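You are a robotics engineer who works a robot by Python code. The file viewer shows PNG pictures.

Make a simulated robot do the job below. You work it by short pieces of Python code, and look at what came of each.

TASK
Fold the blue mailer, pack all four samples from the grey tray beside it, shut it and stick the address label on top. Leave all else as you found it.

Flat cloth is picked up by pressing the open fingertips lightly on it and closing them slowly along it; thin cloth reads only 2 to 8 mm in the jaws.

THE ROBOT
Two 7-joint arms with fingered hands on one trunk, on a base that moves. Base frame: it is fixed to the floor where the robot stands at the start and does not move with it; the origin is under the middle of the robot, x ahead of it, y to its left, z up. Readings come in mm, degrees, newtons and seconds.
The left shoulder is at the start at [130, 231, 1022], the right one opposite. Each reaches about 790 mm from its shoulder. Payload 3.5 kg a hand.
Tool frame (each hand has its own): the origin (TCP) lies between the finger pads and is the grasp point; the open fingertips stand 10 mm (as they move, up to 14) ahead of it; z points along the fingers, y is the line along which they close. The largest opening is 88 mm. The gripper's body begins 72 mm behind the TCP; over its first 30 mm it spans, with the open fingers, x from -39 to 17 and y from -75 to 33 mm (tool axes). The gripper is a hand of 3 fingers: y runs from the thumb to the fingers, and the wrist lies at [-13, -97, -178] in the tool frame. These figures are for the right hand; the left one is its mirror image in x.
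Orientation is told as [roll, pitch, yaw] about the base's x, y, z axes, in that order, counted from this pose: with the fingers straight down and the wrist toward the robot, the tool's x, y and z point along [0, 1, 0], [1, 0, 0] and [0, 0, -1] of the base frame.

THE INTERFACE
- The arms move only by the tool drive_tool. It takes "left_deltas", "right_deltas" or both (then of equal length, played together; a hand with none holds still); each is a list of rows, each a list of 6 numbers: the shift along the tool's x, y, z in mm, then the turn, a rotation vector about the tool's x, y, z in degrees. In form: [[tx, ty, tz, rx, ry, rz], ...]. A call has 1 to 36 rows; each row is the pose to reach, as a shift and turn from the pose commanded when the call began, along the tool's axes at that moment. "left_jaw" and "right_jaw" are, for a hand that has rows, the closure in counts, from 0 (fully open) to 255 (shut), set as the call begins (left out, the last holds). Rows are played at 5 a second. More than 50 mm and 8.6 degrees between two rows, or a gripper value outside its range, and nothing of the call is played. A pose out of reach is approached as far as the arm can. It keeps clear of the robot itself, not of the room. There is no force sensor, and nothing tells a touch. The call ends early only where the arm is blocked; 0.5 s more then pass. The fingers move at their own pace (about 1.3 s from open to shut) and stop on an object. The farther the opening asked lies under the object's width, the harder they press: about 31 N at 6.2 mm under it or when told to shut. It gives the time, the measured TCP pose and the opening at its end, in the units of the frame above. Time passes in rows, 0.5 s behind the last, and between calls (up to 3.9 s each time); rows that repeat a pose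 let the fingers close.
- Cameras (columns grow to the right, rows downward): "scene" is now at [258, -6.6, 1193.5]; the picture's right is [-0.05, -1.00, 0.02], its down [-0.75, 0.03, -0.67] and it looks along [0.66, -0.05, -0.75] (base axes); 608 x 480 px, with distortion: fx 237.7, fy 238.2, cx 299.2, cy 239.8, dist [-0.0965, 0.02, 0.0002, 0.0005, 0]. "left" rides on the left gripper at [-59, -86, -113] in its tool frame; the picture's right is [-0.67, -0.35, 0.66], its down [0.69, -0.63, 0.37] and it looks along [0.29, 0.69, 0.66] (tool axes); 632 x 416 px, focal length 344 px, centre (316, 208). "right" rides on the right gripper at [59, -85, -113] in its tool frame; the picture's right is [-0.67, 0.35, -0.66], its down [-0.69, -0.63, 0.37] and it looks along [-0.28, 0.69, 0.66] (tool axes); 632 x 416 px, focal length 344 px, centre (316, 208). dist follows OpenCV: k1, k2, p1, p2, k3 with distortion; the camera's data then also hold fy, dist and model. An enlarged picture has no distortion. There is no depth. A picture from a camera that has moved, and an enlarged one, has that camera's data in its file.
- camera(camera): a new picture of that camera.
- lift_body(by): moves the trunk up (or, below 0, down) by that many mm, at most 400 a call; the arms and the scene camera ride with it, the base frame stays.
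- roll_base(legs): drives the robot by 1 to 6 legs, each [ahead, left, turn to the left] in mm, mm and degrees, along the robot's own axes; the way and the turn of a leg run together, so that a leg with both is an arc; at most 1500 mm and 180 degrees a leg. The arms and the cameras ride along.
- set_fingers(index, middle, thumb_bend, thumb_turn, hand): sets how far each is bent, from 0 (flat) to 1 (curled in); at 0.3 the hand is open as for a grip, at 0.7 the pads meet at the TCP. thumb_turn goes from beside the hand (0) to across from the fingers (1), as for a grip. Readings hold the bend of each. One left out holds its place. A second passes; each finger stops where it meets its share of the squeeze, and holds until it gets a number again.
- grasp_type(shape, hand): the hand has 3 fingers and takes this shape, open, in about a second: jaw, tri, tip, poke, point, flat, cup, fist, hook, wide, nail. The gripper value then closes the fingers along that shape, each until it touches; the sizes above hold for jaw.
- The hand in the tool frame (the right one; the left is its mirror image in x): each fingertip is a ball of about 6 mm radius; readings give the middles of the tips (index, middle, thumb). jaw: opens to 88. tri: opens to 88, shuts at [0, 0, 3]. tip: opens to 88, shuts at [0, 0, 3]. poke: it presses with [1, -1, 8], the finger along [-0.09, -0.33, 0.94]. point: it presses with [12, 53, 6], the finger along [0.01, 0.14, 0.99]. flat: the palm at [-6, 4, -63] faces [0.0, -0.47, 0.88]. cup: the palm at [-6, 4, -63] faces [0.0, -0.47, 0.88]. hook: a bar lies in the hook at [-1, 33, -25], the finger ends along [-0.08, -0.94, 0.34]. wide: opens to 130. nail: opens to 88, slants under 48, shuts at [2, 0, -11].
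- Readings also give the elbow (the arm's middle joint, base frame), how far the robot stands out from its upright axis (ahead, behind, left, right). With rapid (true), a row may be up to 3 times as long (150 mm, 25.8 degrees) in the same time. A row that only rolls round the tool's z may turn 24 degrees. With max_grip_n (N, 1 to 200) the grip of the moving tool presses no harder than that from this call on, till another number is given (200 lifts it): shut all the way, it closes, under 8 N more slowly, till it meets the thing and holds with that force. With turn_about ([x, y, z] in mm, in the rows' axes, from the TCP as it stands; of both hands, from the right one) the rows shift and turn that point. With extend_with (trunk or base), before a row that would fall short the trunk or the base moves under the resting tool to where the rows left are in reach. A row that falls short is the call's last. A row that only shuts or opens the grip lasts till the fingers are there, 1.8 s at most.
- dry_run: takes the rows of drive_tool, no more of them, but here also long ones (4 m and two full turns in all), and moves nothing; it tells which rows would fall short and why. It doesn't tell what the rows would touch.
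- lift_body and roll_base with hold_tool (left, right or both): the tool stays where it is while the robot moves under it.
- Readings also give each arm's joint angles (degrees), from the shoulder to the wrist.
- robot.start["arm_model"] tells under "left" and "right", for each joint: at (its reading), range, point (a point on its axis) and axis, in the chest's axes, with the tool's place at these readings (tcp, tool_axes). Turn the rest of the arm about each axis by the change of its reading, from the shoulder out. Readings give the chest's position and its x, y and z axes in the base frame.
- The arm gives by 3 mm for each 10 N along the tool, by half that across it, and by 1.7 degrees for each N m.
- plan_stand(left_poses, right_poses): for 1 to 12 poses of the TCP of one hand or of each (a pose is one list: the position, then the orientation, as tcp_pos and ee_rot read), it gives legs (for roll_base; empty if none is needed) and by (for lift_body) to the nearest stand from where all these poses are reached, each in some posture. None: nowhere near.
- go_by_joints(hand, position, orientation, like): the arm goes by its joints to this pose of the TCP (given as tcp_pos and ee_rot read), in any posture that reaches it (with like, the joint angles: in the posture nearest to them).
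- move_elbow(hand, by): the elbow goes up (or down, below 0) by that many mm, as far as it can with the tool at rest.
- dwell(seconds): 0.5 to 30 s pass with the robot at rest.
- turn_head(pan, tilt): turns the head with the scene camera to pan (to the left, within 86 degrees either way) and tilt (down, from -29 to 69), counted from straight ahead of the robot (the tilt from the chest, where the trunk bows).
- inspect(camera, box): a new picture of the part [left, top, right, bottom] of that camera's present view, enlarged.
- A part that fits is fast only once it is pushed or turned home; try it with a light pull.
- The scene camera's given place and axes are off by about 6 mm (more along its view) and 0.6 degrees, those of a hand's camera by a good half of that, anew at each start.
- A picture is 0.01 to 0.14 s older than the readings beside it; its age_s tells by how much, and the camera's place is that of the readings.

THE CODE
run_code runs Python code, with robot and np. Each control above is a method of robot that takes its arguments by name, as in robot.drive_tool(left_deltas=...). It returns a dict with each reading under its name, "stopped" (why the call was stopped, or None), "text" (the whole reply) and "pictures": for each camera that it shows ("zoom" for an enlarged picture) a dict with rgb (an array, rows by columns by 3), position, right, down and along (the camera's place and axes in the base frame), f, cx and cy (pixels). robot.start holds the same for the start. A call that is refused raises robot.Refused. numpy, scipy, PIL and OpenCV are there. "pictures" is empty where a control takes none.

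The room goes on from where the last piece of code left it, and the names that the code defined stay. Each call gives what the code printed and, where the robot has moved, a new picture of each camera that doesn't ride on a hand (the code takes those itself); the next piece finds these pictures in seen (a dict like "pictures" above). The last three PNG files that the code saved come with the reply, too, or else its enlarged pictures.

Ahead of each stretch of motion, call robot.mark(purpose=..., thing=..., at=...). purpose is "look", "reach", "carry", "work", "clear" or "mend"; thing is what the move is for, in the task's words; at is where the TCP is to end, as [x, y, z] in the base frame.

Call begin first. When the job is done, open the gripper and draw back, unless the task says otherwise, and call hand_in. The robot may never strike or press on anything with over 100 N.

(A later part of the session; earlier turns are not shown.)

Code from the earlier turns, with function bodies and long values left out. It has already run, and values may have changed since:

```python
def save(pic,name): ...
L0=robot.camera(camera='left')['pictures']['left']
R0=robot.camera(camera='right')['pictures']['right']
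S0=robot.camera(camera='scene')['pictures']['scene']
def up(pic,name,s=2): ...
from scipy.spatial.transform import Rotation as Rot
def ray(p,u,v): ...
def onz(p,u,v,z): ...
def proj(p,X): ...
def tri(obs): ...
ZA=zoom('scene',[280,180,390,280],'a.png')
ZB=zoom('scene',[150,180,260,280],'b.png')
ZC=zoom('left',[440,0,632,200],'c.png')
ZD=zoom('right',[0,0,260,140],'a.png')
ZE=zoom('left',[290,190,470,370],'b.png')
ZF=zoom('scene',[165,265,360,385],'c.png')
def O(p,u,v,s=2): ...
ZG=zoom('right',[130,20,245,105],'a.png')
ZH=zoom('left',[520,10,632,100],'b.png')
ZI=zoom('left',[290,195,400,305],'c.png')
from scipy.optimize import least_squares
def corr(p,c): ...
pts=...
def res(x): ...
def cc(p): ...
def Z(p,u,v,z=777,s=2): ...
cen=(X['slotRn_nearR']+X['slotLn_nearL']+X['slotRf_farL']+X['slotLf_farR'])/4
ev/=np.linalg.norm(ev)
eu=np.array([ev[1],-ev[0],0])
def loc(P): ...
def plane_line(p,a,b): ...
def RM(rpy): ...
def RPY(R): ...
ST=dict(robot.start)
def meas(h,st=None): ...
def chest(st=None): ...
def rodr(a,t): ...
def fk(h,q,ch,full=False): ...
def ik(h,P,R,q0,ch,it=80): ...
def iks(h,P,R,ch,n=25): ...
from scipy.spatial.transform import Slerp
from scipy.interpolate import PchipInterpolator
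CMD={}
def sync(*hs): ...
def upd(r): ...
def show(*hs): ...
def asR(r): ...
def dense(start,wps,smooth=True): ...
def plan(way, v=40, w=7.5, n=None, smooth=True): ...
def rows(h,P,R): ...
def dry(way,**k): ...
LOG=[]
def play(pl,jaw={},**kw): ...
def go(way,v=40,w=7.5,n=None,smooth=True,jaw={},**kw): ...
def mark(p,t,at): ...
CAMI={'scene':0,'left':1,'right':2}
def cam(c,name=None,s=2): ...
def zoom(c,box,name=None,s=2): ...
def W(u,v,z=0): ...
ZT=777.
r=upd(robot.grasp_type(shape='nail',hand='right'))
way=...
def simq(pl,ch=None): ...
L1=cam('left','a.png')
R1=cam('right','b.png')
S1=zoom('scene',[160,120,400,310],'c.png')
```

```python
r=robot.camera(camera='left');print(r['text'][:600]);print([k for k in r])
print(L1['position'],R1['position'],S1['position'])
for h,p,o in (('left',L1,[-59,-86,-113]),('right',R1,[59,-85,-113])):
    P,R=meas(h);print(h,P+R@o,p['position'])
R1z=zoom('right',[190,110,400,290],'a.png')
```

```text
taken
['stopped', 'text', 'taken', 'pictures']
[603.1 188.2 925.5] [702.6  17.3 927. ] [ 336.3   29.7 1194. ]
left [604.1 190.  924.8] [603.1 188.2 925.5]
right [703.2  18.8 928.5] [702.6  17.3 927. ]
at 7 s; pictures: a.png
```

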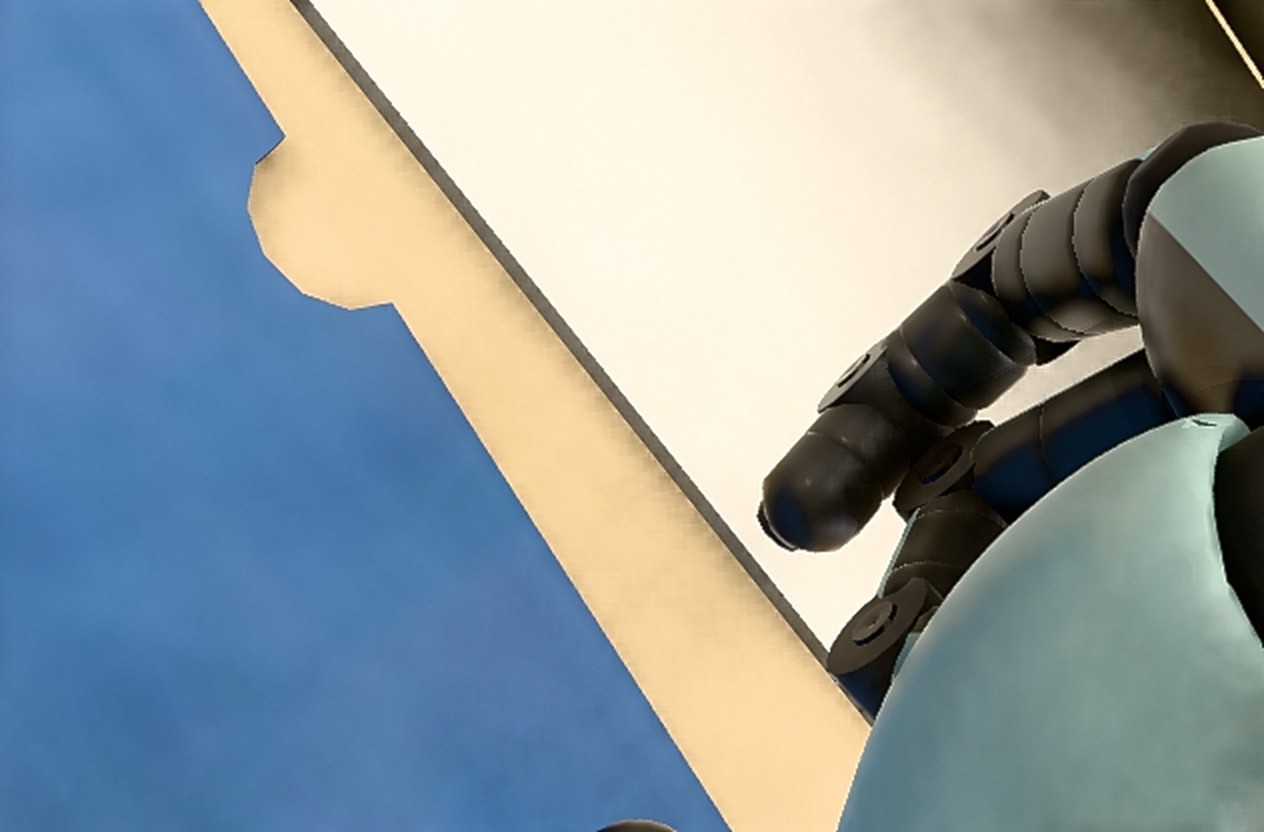

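```python
for z in (ZA,ZB,ZF,S0): z['view']='S0'
for z in (ZC,ZE,ZH,ZI,L0): z['view']='L0'
for z in (ZD,ZG,R0): z['view']='R0'
L1['view']='L1';R1['view']='R1';R1z['view']='R1';S1['view']='S1'
pts['slotLn_nearL']+= [O(L1,1010,669),O(S1,381,758)]
pts['slotLn_farR']+= [O(L1,874,731),O(S1,401,706)]
pts['slotRn_nearR']+= [O(S1,879,750)]
pts['slotRn_farL']+= [O(S1,861,699)]
pts['slotRf_farL']+= [O(S1,844,587)]
pts['Rin_near']+= [O(L1,541,66),O(S1,1208,766)]
pts['Rin_far']+= [O(L1,413,233),O(S1,1134,567)]
pts['Rout_near']+= [O(L1,590,95),O(S1,1052,783)]
pts['Rout_far']+= [O(S1,991,559)]
pts['Lout_near']+= [O(S1,201,798)]
pts['LbE_corner']+= [O(S1,192,903)]
pts['RbE_corner']+= [O(S1,1056,884)]
pts['stand_R']+= [O(R1,877,751),O(S1,971,419)]
pts['F_R']+= [O(S1,837,475)]
pts['notchR']=[O(ZA,33,142),O(ZC,318,587),O(R1z,393,303),O(S1,657,475)]
pts['notchL']=[O(ZC,273,632),O(R1z,285,136),O(S1,616,475),O(L1,375,667)]
names=list(pts);views=['S0','L0','R0','S1','L1','R1']
X0=np.array([tri(pts[n])[0] for n in names])
def res(x):
    C=x[:18].reshape(3,6);zt=x[18];V=x[19:55].reshape(6,6);X=x[55:].reshape(-1,3);r=[]
    for n,Xi in zip(names,X):
        for p,u,v in pts[n]:
            q=corr(p,C[p['cam']]+V[views.index(p['view'])]); e=(proj(q,Xi)[0]-[u,v])/0.7; r+=list(e)
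        r.append((Xi[2]-zt)/(1 if n.startswith('stand') else .4))
    r+=list(C[0]/[3.5,3.5,6,.35,.35,.35])+list(C[1]/[2,2,3,.2,.2,.2])+list(C[2]/[2,2,3,.2,.2,.2])+list((V/[1,1,1,.12,.12,.12]).ravel())
    return np.array(r)
sol=least_squares(res,np.r_[np.zeros(18),777,np.zeros(36),X0.ravel()],loss='soft_l1')
np.set_printoptions(precision=2)
print(sol.cost,sol.x[:18].reshape(3,6),sol.x[18],sol.x[19:55].reshape(6,6))
cov=np.linalg.inv(sol.jac.T@sol.jac);print('sd zt',cov[18,18]**.5)
X=dict(zip(names,sol.x[55:].reshape(-1,3)))
for n in names: print(n,X[n])
np.set_printoptions(precision=1)
```

```text
62.05672123851551 [[ -1.8    0.1   -3.9    0.18  -0.26  -0.14]
 [  1.09   0.26   1.31   0.02   0.05  -0.3 ]
 [  0.18   0.72 -10.43  -0.25  -0.01  -0.01]] 781.7446800926432 [[-0.04 -0.14 -0.15  0.01 -0.03  0.02]
 [ 0.04 -0.27  0.01 -0.03  0.01  0.02]
 [-0.1  -0.08 -0.06 -0.03 -0.01 -0.04]
 [-0.09  0.15  0.06  0.01  0.01 -0.04]
 [ 0.2   0.35  0.12  0.04  0.01 -0.11]
 [ 0.14  0.25 -0.27 -0.03  0.01  0.03]]
sd zt 2.2848507914505647
Rin_far [ 727.19 -210.55  781.88]
Rin_near [ 606.   -207.93  781.62]
Rout_far [ 735.55 -138.85  781.43]
Rout_near [ 599.98 -136.26  781.49]
RfE_corner [ 784.11 -129.67  781.91]
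RfE_c2 [ 741.66 -129.11  781.71]
RbE_corner [ 551.16 -125.55  781.81]
RbE_c2 [ 538.54 -100.8   781.66]
F_R [802.66 -68.03 781.74]
stand_R [ 847.3  -150.63  782.08]
slotRn_nearR [619.97 -63.74 781.73]
slotRn_nearL [620.21 -59.26 781.76]
slotRn_farR [647.69 -64.29 781.75]
slotRn_farL [647.67 -59.69 781.73]
slotRf_nearR [690.24 -65.05 781.73]
slotRf_farL [717.81 -60.82 781.81]
Lin_far [734.54 296.04 781.72]
Lout_far [740.16 224.16 781.79]
Lout_near [605.61 225.91 781.68]
LbE_corner [557.22 217.7  781.71]
LfE_corner [788.91 213.81 781.73]
stand_L [791.94 263.32 781.81]
slotLn_nearL [623.2  153.52 781.77]
slotLn_farR [650.83 148.57 781.79]
slotLf_nearL [693.34 152.43 781.72]
slotLf_farR [720.85 147.49 781.73]
notchR [804.43  30.72 781.71]
notchL [804.29  52.88 782.33]
at 7 s; pictures: none, as the robot has not moved
```

```python
CC=sol.x[:18].reshape(3,6).copy()
cen=(X['slotRn_nearR']+X['slotLn_nearL']+X['slotRf_farL']+X['slotLf_farR'])/4;ZT=781.5;print(cen)
sync()
mark('reach','blue mailer: hold the base down',W(-15,52,4))
go({'left':[(W(-15,52,14),[0,0,-91]),(W(-15,52,4),None)]},v=[15,4]);show()
print(LOG[-1])
```

```text
[670.5  44.1 781.8]
left [654.5  91.5 791.5] [ -0.2  -0.6 -90.8] err [-1.9 -4.9  6. ] [-0.6  0.2  0.2] w 86.4 tips [[-4.9, 48.7, 2.1], [9.2, 49.4, 3.4], [0.0, -49.8, 1.3]] q [75.0, 39.4, -37.6, 85.7, 116.6, -95.0, -11.9]
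right [786.7 -20.8 808.6] [-0.5  6.  15. ] err [-2.3 -1.   1.1] [-0.2 -0.1 -0.1] w 40.3 tips [[0.4, 25.5, -10.6], [-7.8, -2.8, -40.3], [-0.1, -26.0, -12.2]] q [87.8, 27.7, -41.0, 64.9, 74.1, -94.6, 57.6]
clock: 8.0
left_tcp_pos: [654.5, 91.5, 791.5]
left_ee_rot: [-0.2, -0.6, -90.8]
left_grip_width: 86.4
left_shape: jaw
left_bend: [0.3, 0.31, 0.3, 0.97]
left_fingertips: [[-4.9, 48.7, 2.1], [9.2, 49.4, 3.4], [0.0, -49.8, 1.3]]
left_joint angles: [75.0, 39.4, -37.6, 85.7, 116.6, -95.0, -11.9]
left_elbow: [463.3, 380.9, 895.3]
right_tcp_pos: [786.7, -20.8, 808.6]
right_ee_rot: [-0.5, 6.0, 15.0]
right_grip_width: 40.3
right_shape: nail
right_bend: [0.6, 0.93, 0.39, 1.0]
right_fingertips: [[0.4, 25.5, -10.6], [-7.8, -2.8, -40.3], [-0.1, -26.0, -12.2]]
right_joint angles: [87.8, 27.7, -41.0, 64.9, 74.1, -94.6, 57.6]
right_elbow: [497.6, -231.9, 933.4]
left joints allow a turn about the tool's z of: [70.0, -130.0]
trunk travel left (down, up): [-100.0, 354.0]
robot x, y, heading: [76.3, 32.3, -0.1]
stands out: [770.0, 255.0, 422.0, 343.0]
chest position: [147.5, 35.2, 1009.7]
chest axes: [[0.9454, -0.0002, -0.3259], [-0.0001, 1.0, -0.0008], [0.3259, 0.0008, 0.9454]]
head pan, tilt: [-3.3, 29.2]
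at 8 s; pictures: scene
```

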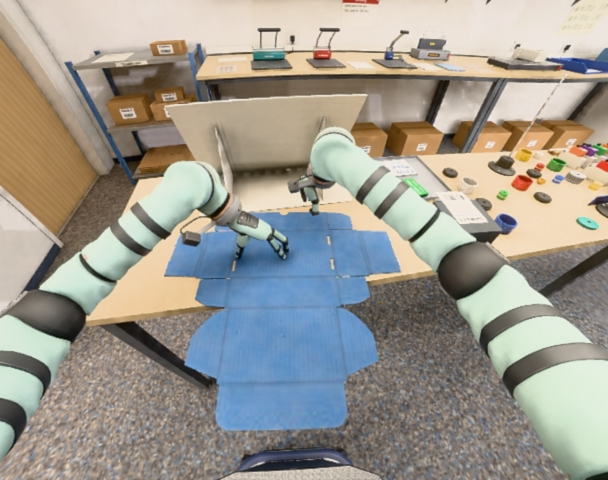

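```python
upd(robot.dwell(seconds=0.5));show();print(ST['chest position'],ST['chest axes'],ST['robot x, y, heading'])
for h in ('left','right'):
    print(h,fk(h,ST[h+'_joint angles'],chest())[0])
L2=cam('left','a.png');R2=cam('right','b.png');S2=zoom('scene',[200,170,360,290],'c.png')
```

```text
left [654.6  91.4 791.5] [ -0.1  -0.9 -90.8] err [-1.8 -5.   6. ] [-0.9  0.1  0.2] w 86.7 tips [[-4.9, 48.7, 2.1], [9.2, 49.4, 3.4], [0.0, -49.8, 1.3]] q [74.8, 39.4, -37.5, 85.8, 116.6, -94.9, -12.0]
right [786.8 -20.7 808.3] [-0.5  6.  15. ] err [-2.2 -0.9  0.8] [-0.2 -0.1 -0.1] w 40.3 tips [[0.4, 25.5, -10.6], [-7.8, -2.8, -40.3], [-0.1, -26.0, -12.2]] q [87.8, 27.7, -41.0, 64.8, 74.1, -94.6, 57.6]
[147.5, 35.3, 1009.5] [[0.9453, -0.0003, -0.3261], [0.0, 1.0, -0.0009], [0.3261, 0.0009, 0.9453]] [76.3, 32.3, -0.1]
left [651.6  91.9 793.9]
right [784.4 -20.  811.4]
at 8 s; pictures: scene, a.png, b.png, c.png
```

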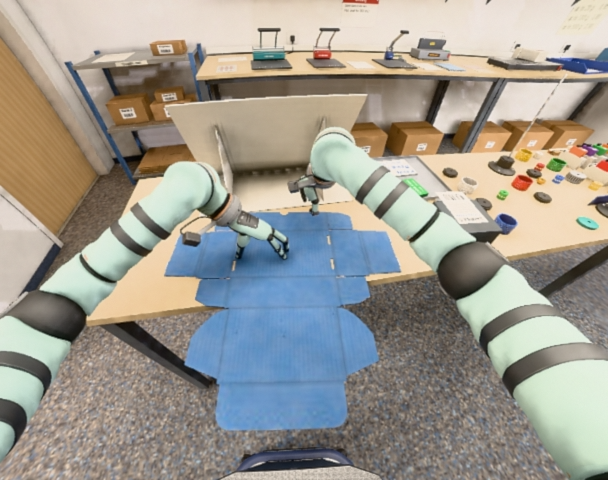

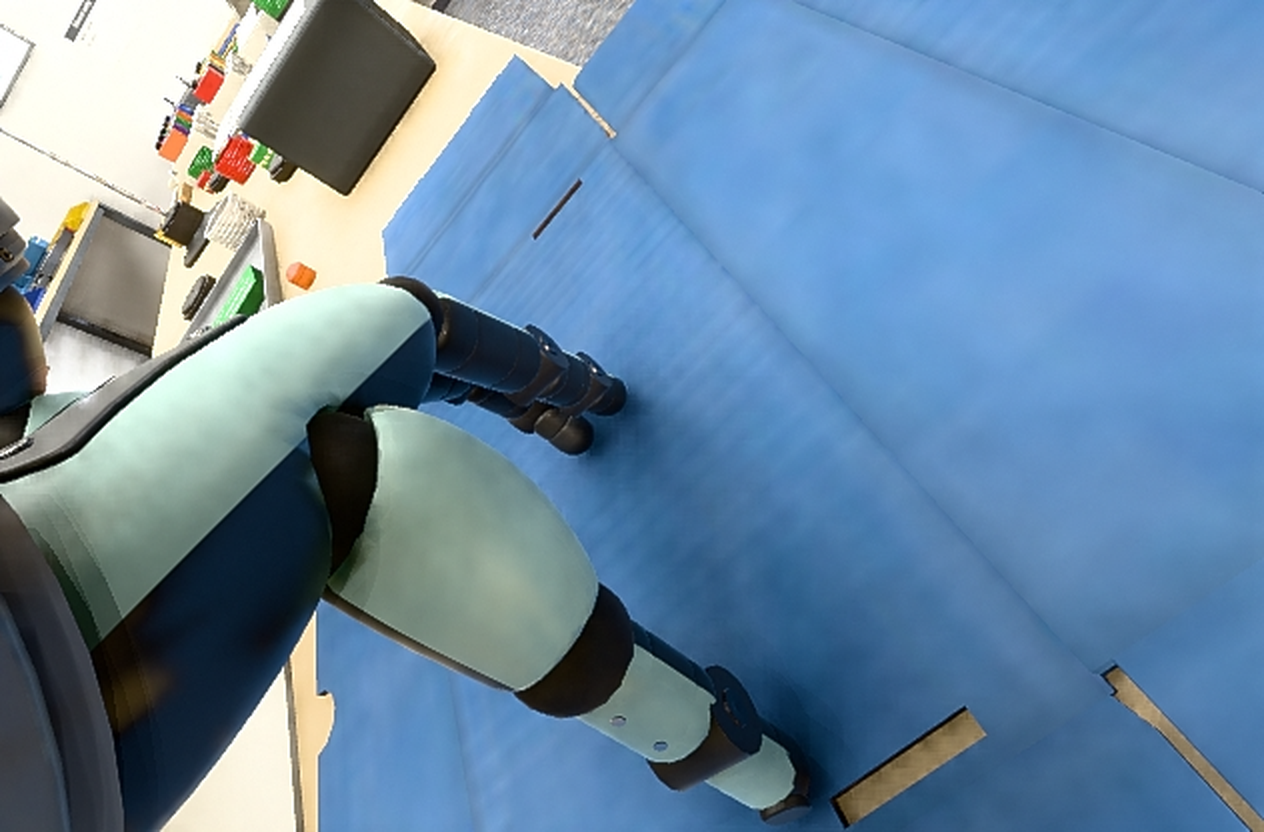

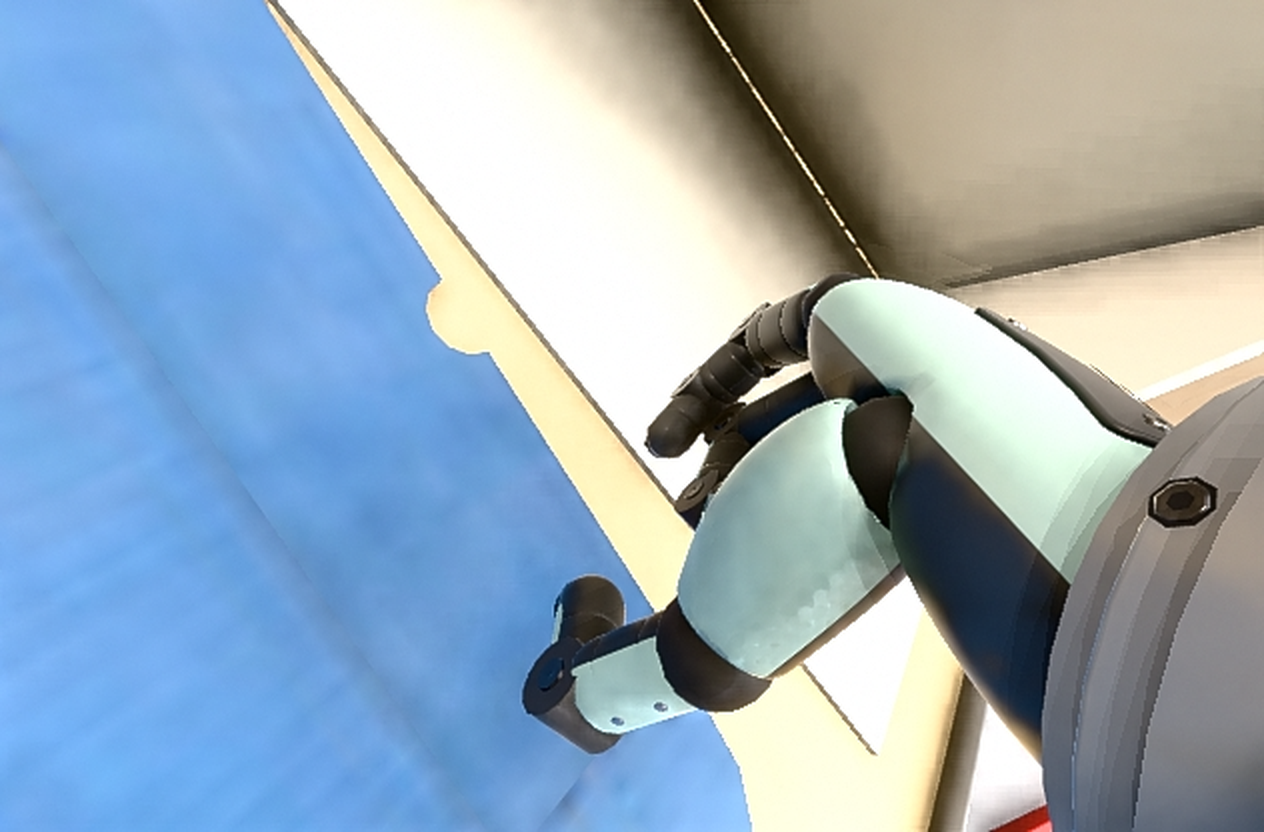

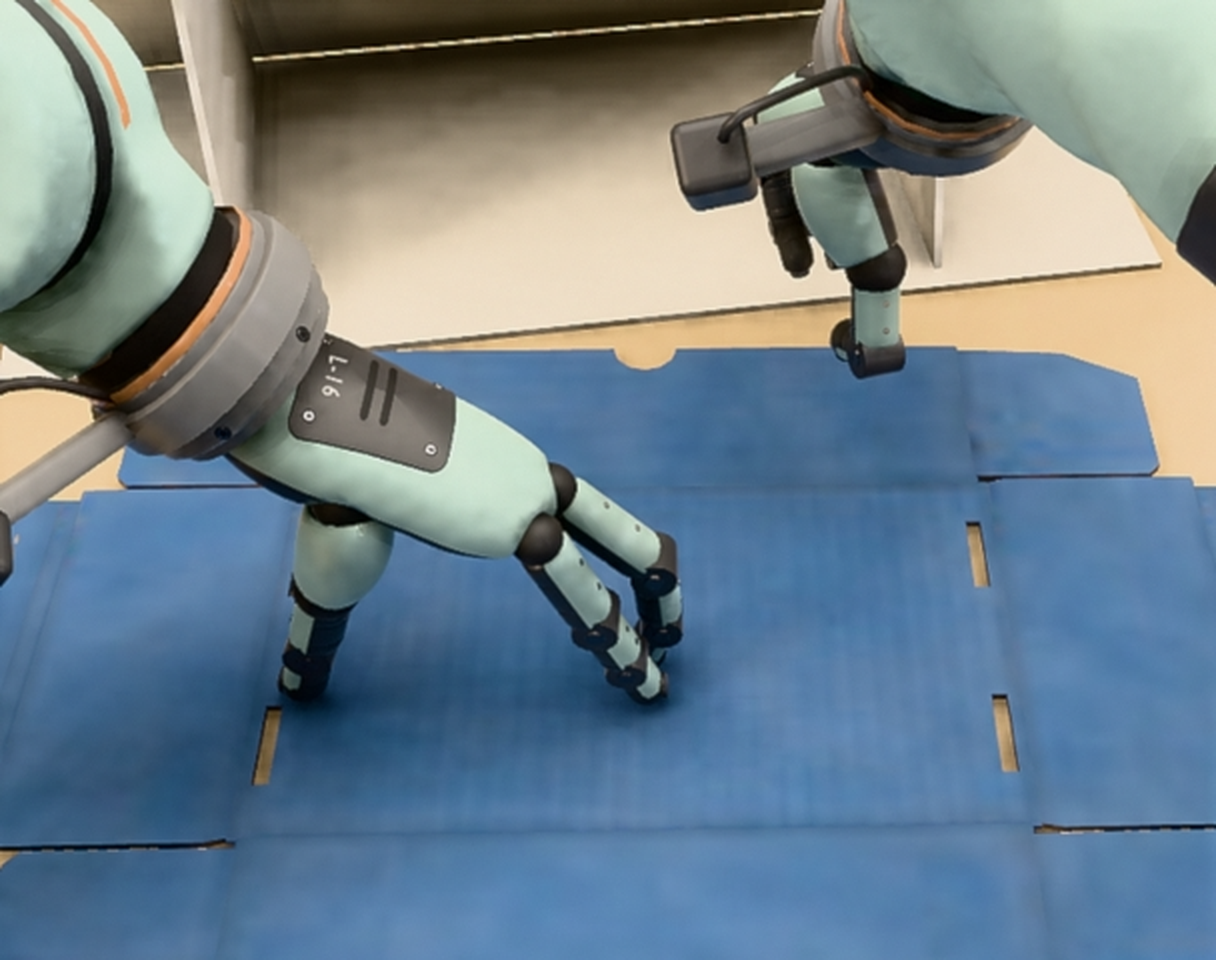

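```python
CMD['left']=(CMD['left'][0]+[-1.8,-5,0],CMD['left'][1]);sync('right')
def tips(h):
    P,R=meas(h);return P+np.array(ST[h+'_fingertips'])@R.T
def at_tip(h,i,T,rpy,tip=None):
    R=asR(rpy);t=np.array(ST[h+'_fingertips'][i] if tip is None else tip);return (np.array(T,float)-R@t,R)
g=at_tip('right',0,[815,-16,784],[0,6,8])
mark('reach','blue mailer: edge of the far wall',g[0])
go({'right':[(g[0]+[0,0,9],g[1]),g]},v=[12,4]);show('right');print(tips('right'))
R3=zoom('right',[250,150,410,310],'a.png');S3=zoom('scene',[270,180,360,250],'b.png')
```

```text
right [793.7 -18.  778.7] [0.2 6.  8.1] err [4.9 2.1 2.6] [0.2 0.  0.1] w 40.3 tips [[0.4, 25.5, -10.6], [-7.8, -2.8, -40.3], [-0.1, -26.0, -12.2]] q [86.4, 25.7, -42.5, 62.3, 68.9, -92.3, 64.0]
[[819.9 -13.9 786.6]
 [796.2 -25.7 819. ]
 [769.4 -21.6 793.6]]
at 10 s; pictures: scene, a.png, b.png
```

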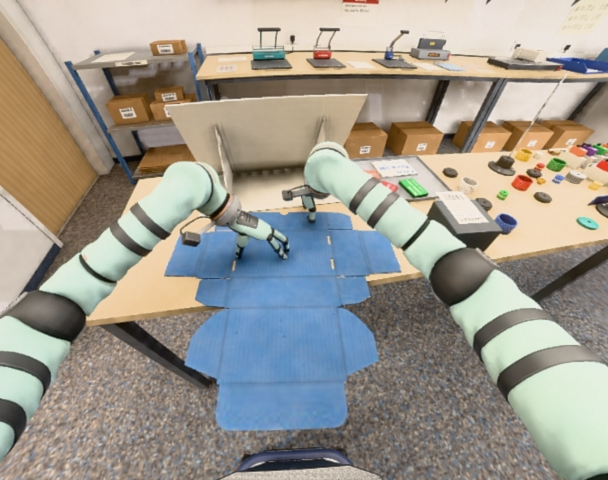

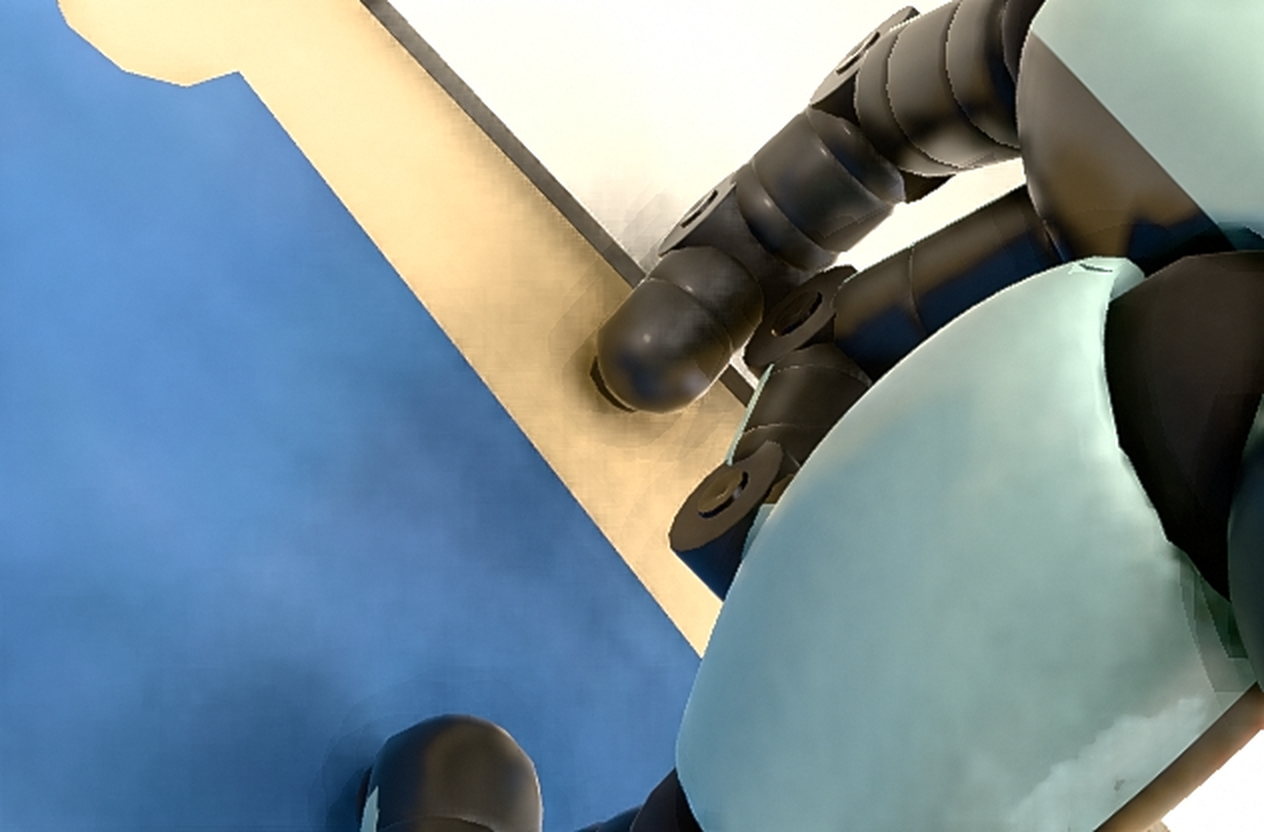

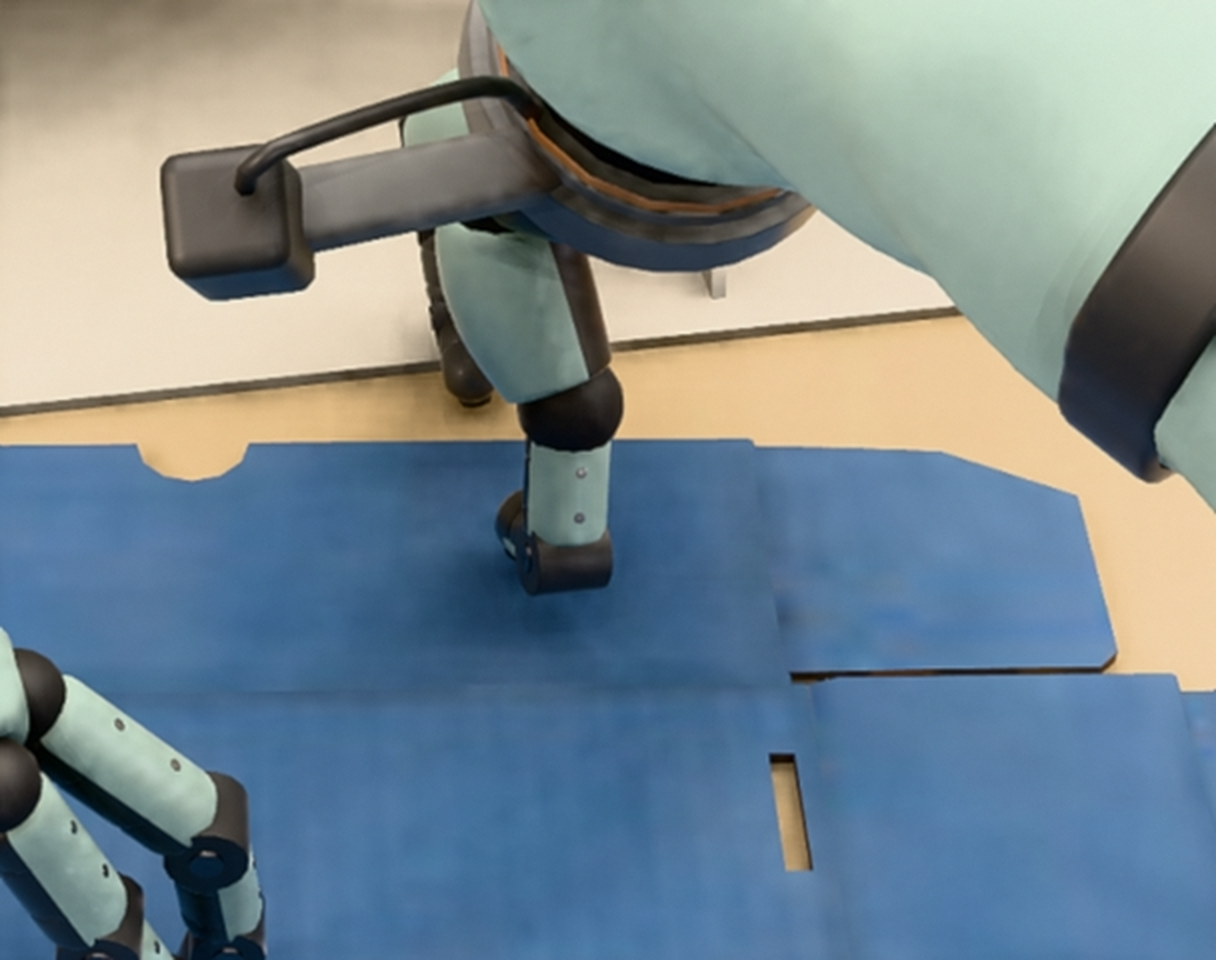

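```python
CMD['right']=(CMD['right'][0]+[6,-.6,3.7],CMD['right'][1])
P=CMD['right'][0]
mark('work','blue mailer: get under the far wall',P+[-7,0,-4])
go({'right':[(P+[-3,0,-4],None),(P+[-7,0,-4],None)]},v=3);show('right');print(tips('right'))
R3=zoom('right',[250,150,410,310],'a.png')
```

```text
right [786.  -19.6 776.8] [0.3 5.7 8. ] err [-1.8  1.1  1. ] [ 0.3 -0.3 -0. ] w 40.7 tips [[1.1, 26.2, -10.4], [-7.8, -2.8, -40.3], [-0.1, -26.0, -12.2]] q [85.1, 26.5, -42.6, 65.3, 68.9, -93.3, 65.7]
[[812.7 -14.8 784.6]
 [788.3 -27.4 817.1]
 [761.6 -23.2 791.5]]
at 11 s; pictures: scene, a.png
```

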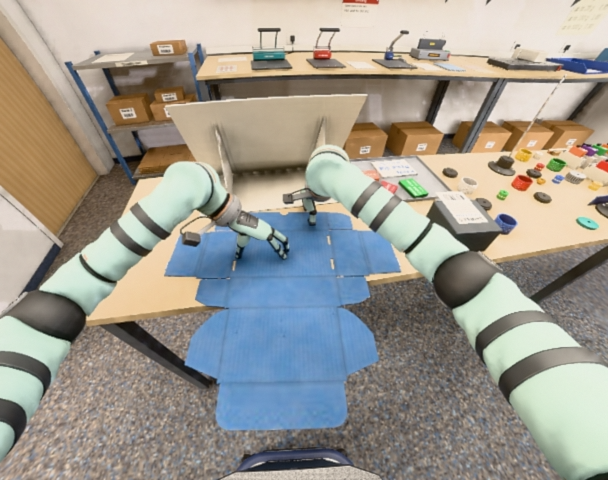

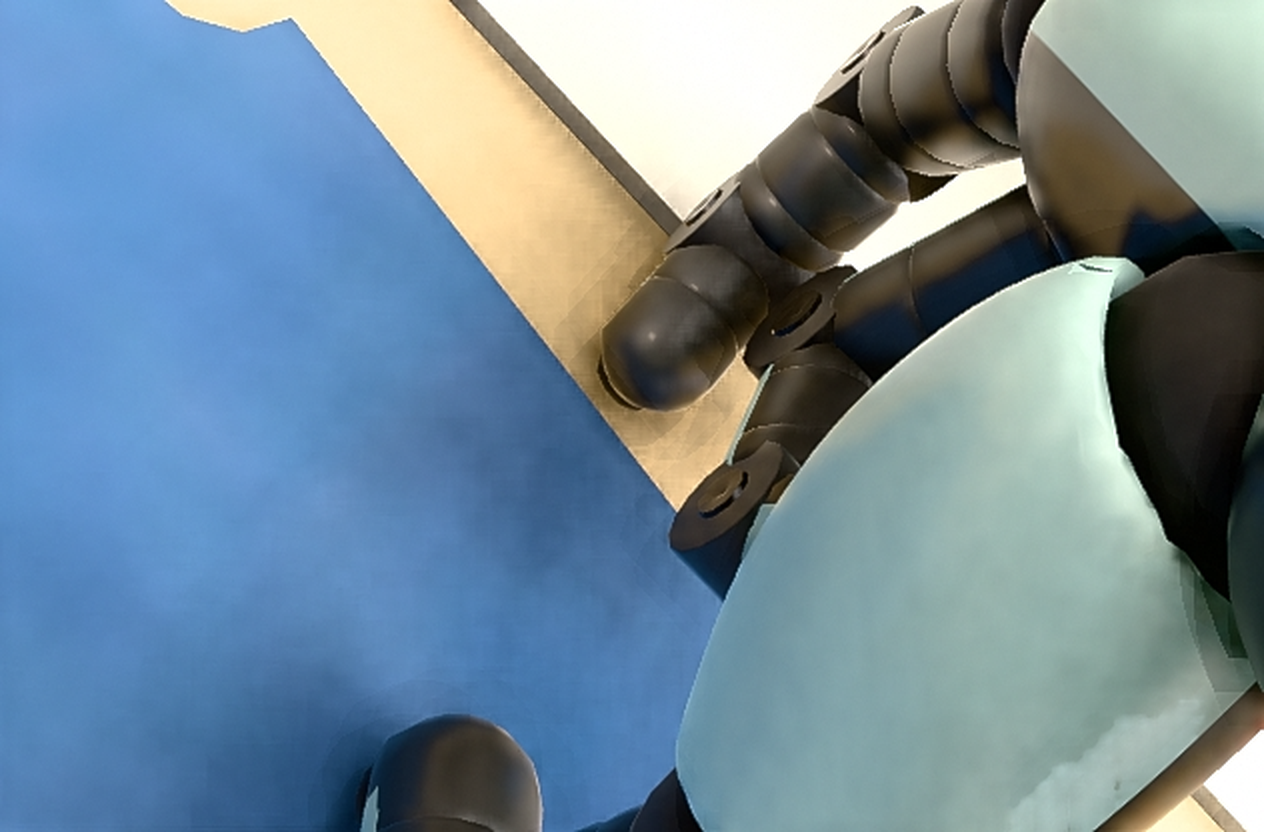

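```python
P=CMD['right'][0]
go({'right':[(P+[-11,0,0],None)]},v=3);show();print(tips('right'))
R3=zoom('right',[250,150,410,310],'a.png');S3=zoom('scene',[240,180,360,270],'b.png')
```

```text
left [655.   90.4 790.3] [ -0.1  -0.8 -90.8] err [ 0.4 -1.   4.8] [-0.8  0.1  0.2] w 87.5 tips [[-4.9, 48.7, 2.1], [9.4, 50.3, 3.2], [0.0, -49.8, 1.3]] q [74.9, 39.4, -37.5, 85.8, 116.7, -94.9, -12.0]
right [775.8 -20.8 780.3] [0.3 5.5 7.9] err [-1.  -0.1  4.5] [ 0.4 -0.5 -0.1] w 45.1 tips [[-0.1, 30.2, -9.2], [-7.8, -2.8, -40.3], [-0.1, -26.0, -12.2]] q [83.8, 27.8, -42.5, 69.7, 69.3, -95.5, 68.6]
[[806.5 -16.7 786.6]
 [778.  -28.6 820.6]
 [751.3 -24.4 794.9]]
at 12 s; pictures: scene, a.png, b.png
```

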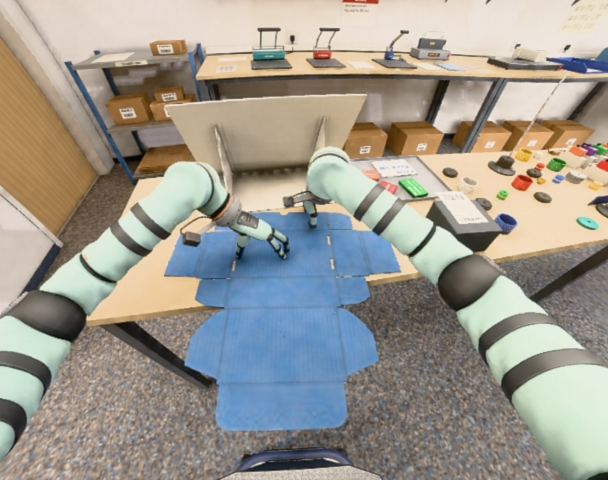

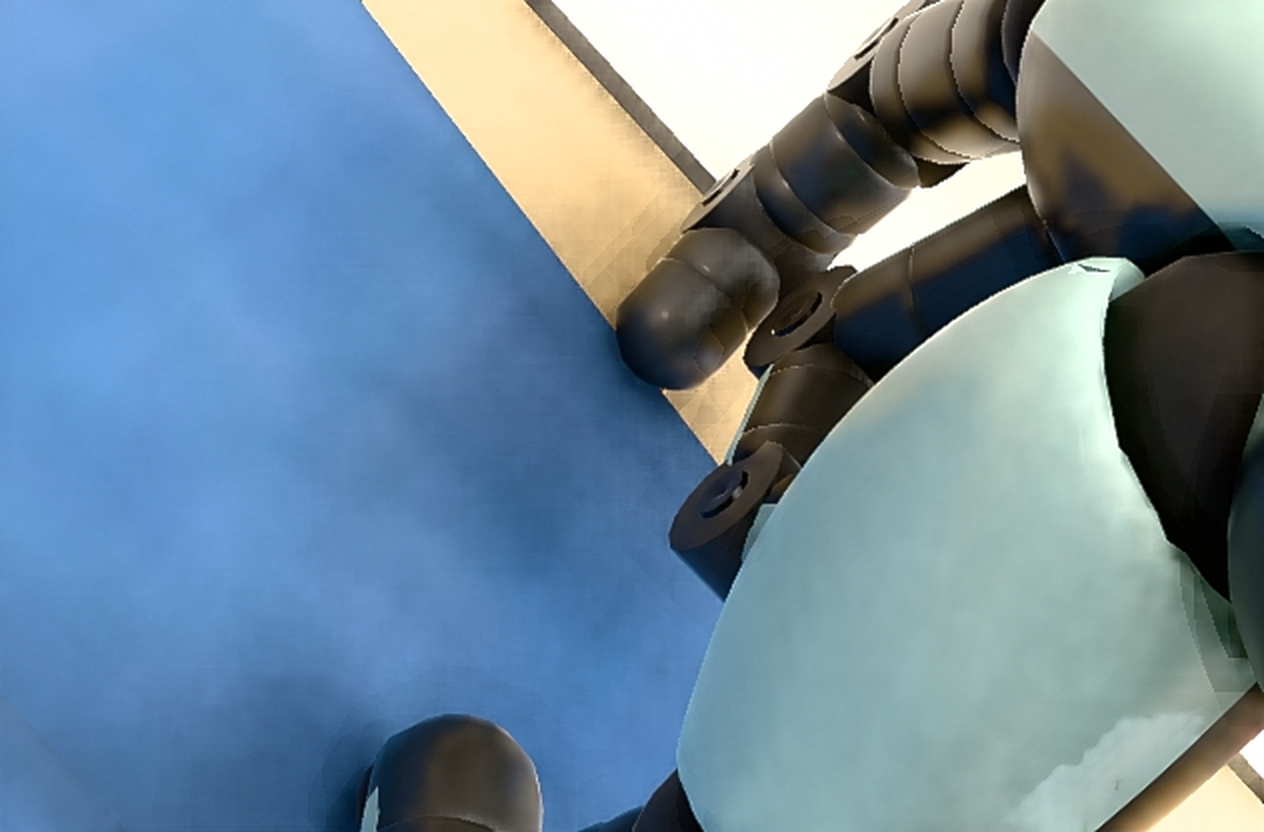

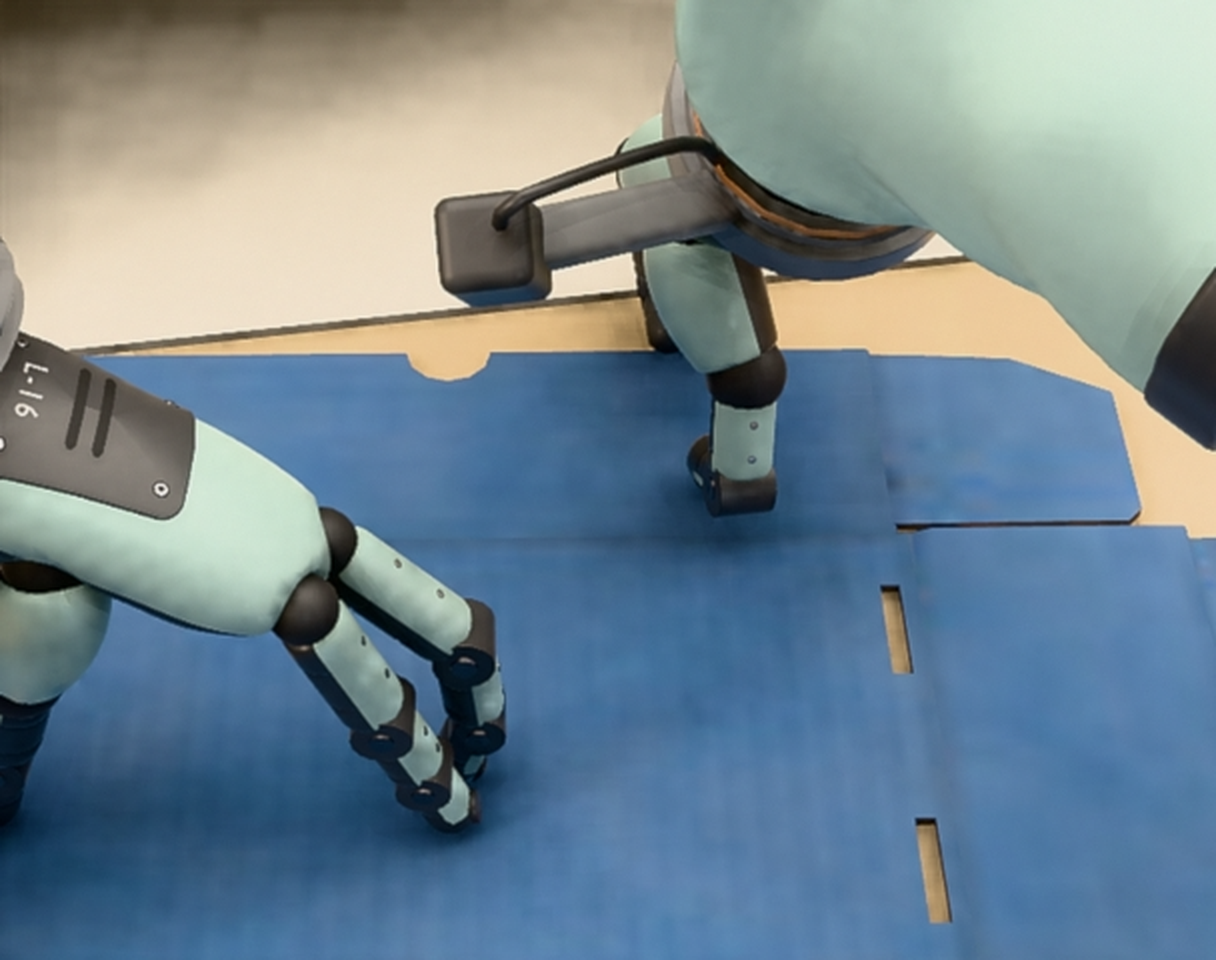

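```python
TN=np.array([0.4,25.5,-10.6])
def cmd_tip(h,t): return CMD[h][0]+CMD[h][1]@np.array(t)
T0=cmd_tip('right',TN);print(T0)
HF=np.array([735.9,T0[1],780.])
def arcF(r,a): return HF+r*np.array([np.cos(np.radians(a)),0,np.sin(np.radians(a))])
wp=[at_tip('right',0,arcF(67,a),[0,6,8],TN) for a in (8,15,22)]
mark('work','blue mailer: raise the far wall',wp[-1][0])
go({'right':wp},v=5);show();print(tips('right'))
R3=cam('right','a.png');S3=zoom('scene',[240,180,360,270],'b.png')
```

```text
[803.  -16.6 783.7]
left [655.5  89.3 791.9] [  0.   -1.  -91.3] err [ 0.9 -2.1  6.4] [-1.   0.  -0.3] w 87.9 tips [[-4.9, 48.7, 2.1], [9.4, 50.3, 3.2], [0.0, -49.8, 1.3]] q [74.8, 39.3, -37.5, 85.9, 116.7, -94.9, -12.3]
right [769.7 -20.5 798. ] [0.4 5.9 8. ] err [-2.2  0.2  0.8] [ 0.4 -0.  -0. ] w 40.3 tips [[1.2, 25.7, -10.9], [-7.8, -2.8, -40.3], [-0.1, -26.0, -12.2]] q [84.8, 28.8, -41.6, 72.4, 72.4, -100.0, 71.0]
[[796.  -15.7 806.2]
 [772.2 -28.3 838.3]
 [745.4 -24.1 812.8]]
at 14 s; pictures: scene, a.png, b.png
```

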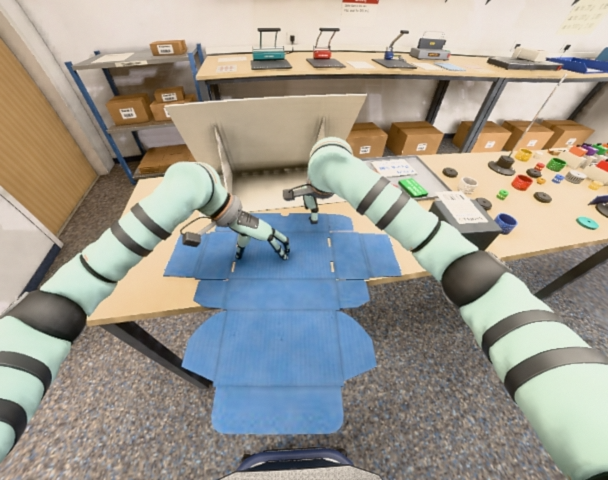

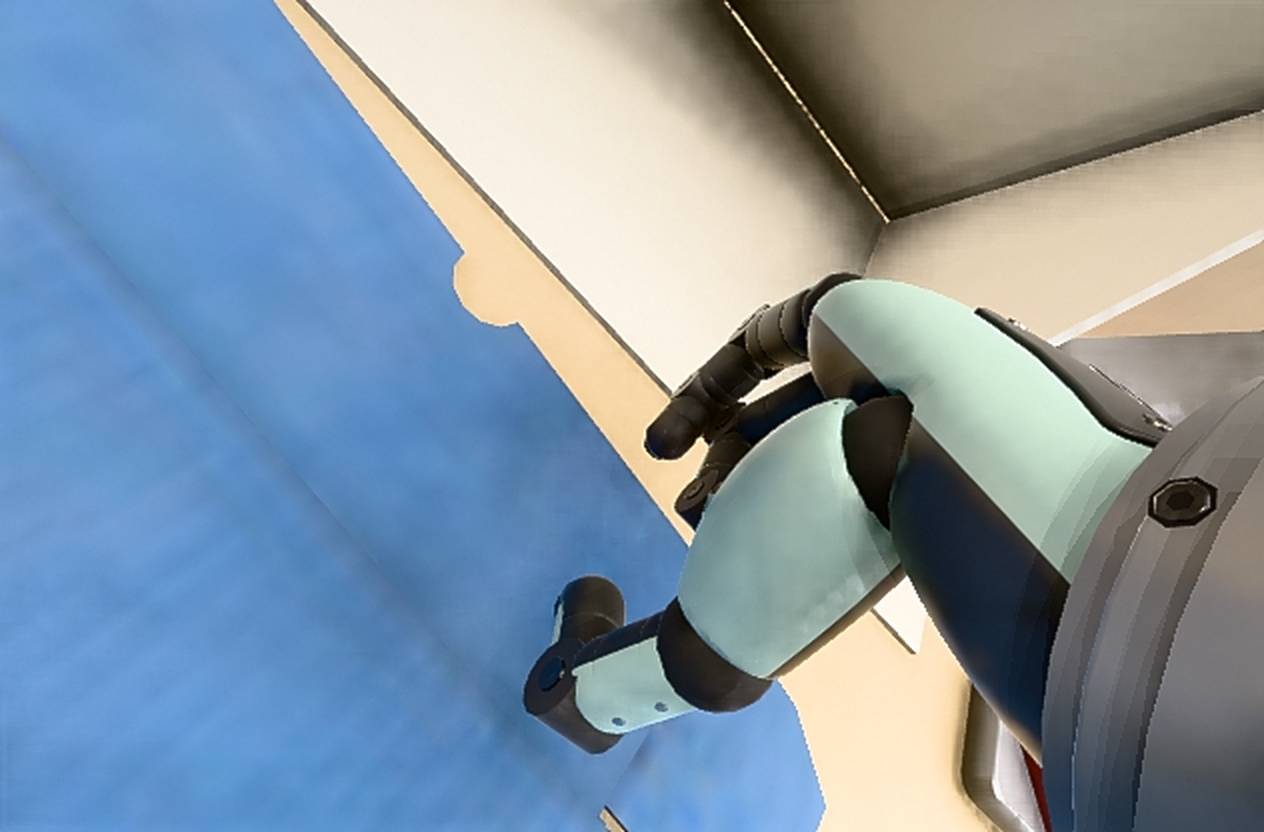

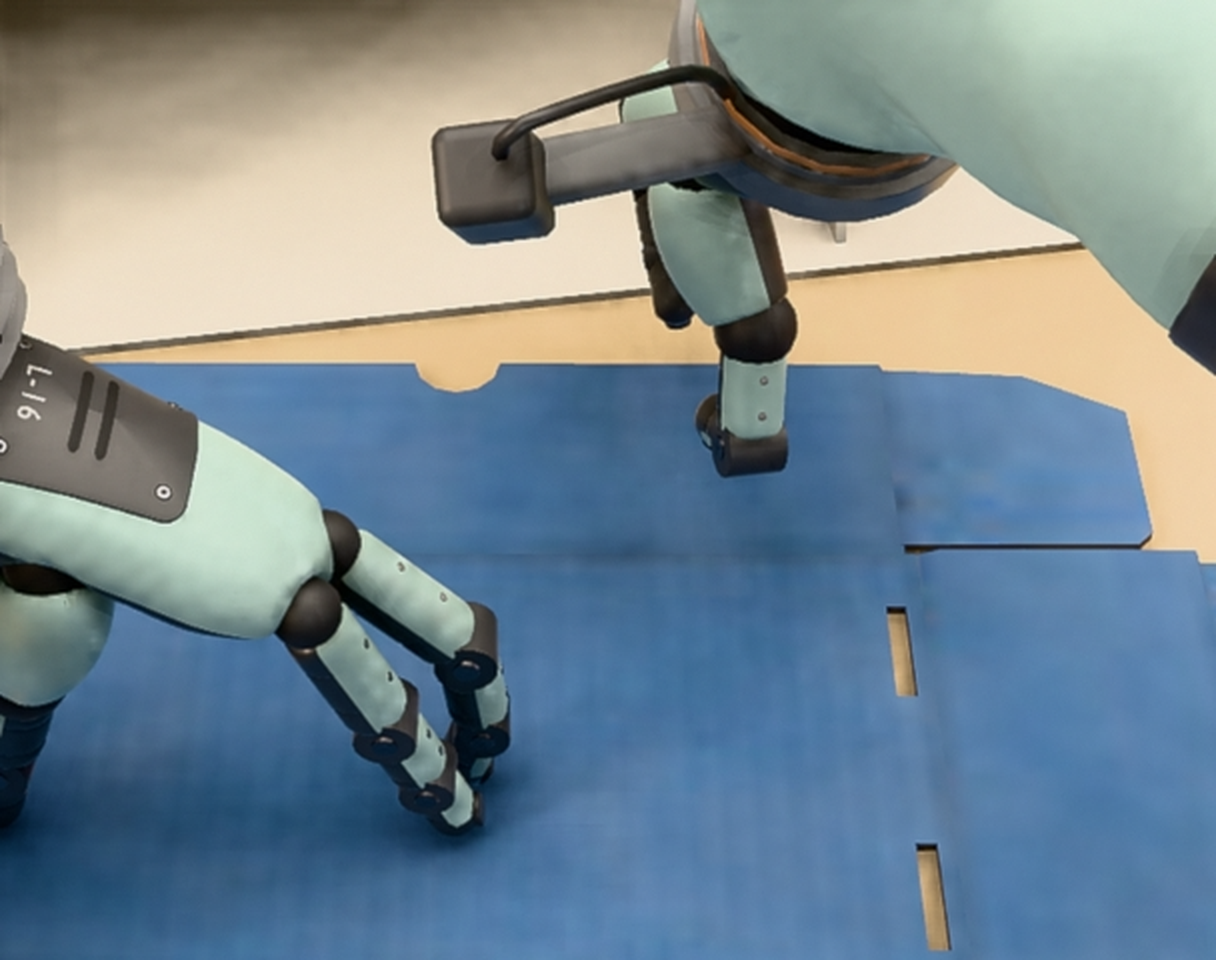

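```python
gR=at_tip('right',0,[813,-16,813],[0,17,8],TN)
PL=CMD['left'][0]
way={'left':[(PL+[-12,-2,20],None),([530,76,803],[0,0,-84]),([520,75,792],[0,0,-83]),([520,75,782],[0,0,-83])],
     'right':[(CMD['right'][0]+[3,0,6],[0,9,8]),gR,gR,gR]}
dry(way,v=[15,30,8,3])
mark('work','blue mailer: tip its far edge up',[520,75,782])
go(way,v=[15,30,8,3]);show();print(tips('right'))
R3=cam('right','a.png');S3=zoom('scene',[200,170,400,320],'b.png')
```

```text
11 rows: every row is in reach
left fingertips at the last pose, as now bent (base frame): [[522.0, 27.0, 781.0], [536.0, 26.0, 780.0], [515.0, 126.0, 782.0]]
right fingertips at the last pose, as now bent (base frame): [[812.0, -14.0, 815.0], [794.0, -26.0, 851.0], [763.0, -22.0, 831.0]]
left [521.8  76.9 784.4] [  0.    0.1 -83. ] err [1.8 1.9 2.4] [ 0.1  0.  -0. ] w 87.9 tips [[-4.9, 48.7, 2.1], [8.8, 50.5, 3.6], [0.0, -49.8, 1.3]] q [64.5, 47.1, -40.1, 122.8, 101.3, -88.7, 19.1]
right [784.5 -19.6 811.2] [ 0.4 17.2  8. ] err [-1.3  0.6  0.9] [ 0.4  0.3 -0.1] w 40.3 tips [[1.2, 25.7, -10.9], [-7.8, -2.8, -40.3], [-0.1, -26.0, -12.2]] q [94.4, 22.2, -39.7, 49.3, 81.5, -104.8, 62.0]
[[811.8 -14.6 814. ]
 [794.8 -26.3 850.5]
 [763.5 -22.7 830.5]]
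at 17 s; pictures: scene, a.png, b.png
```

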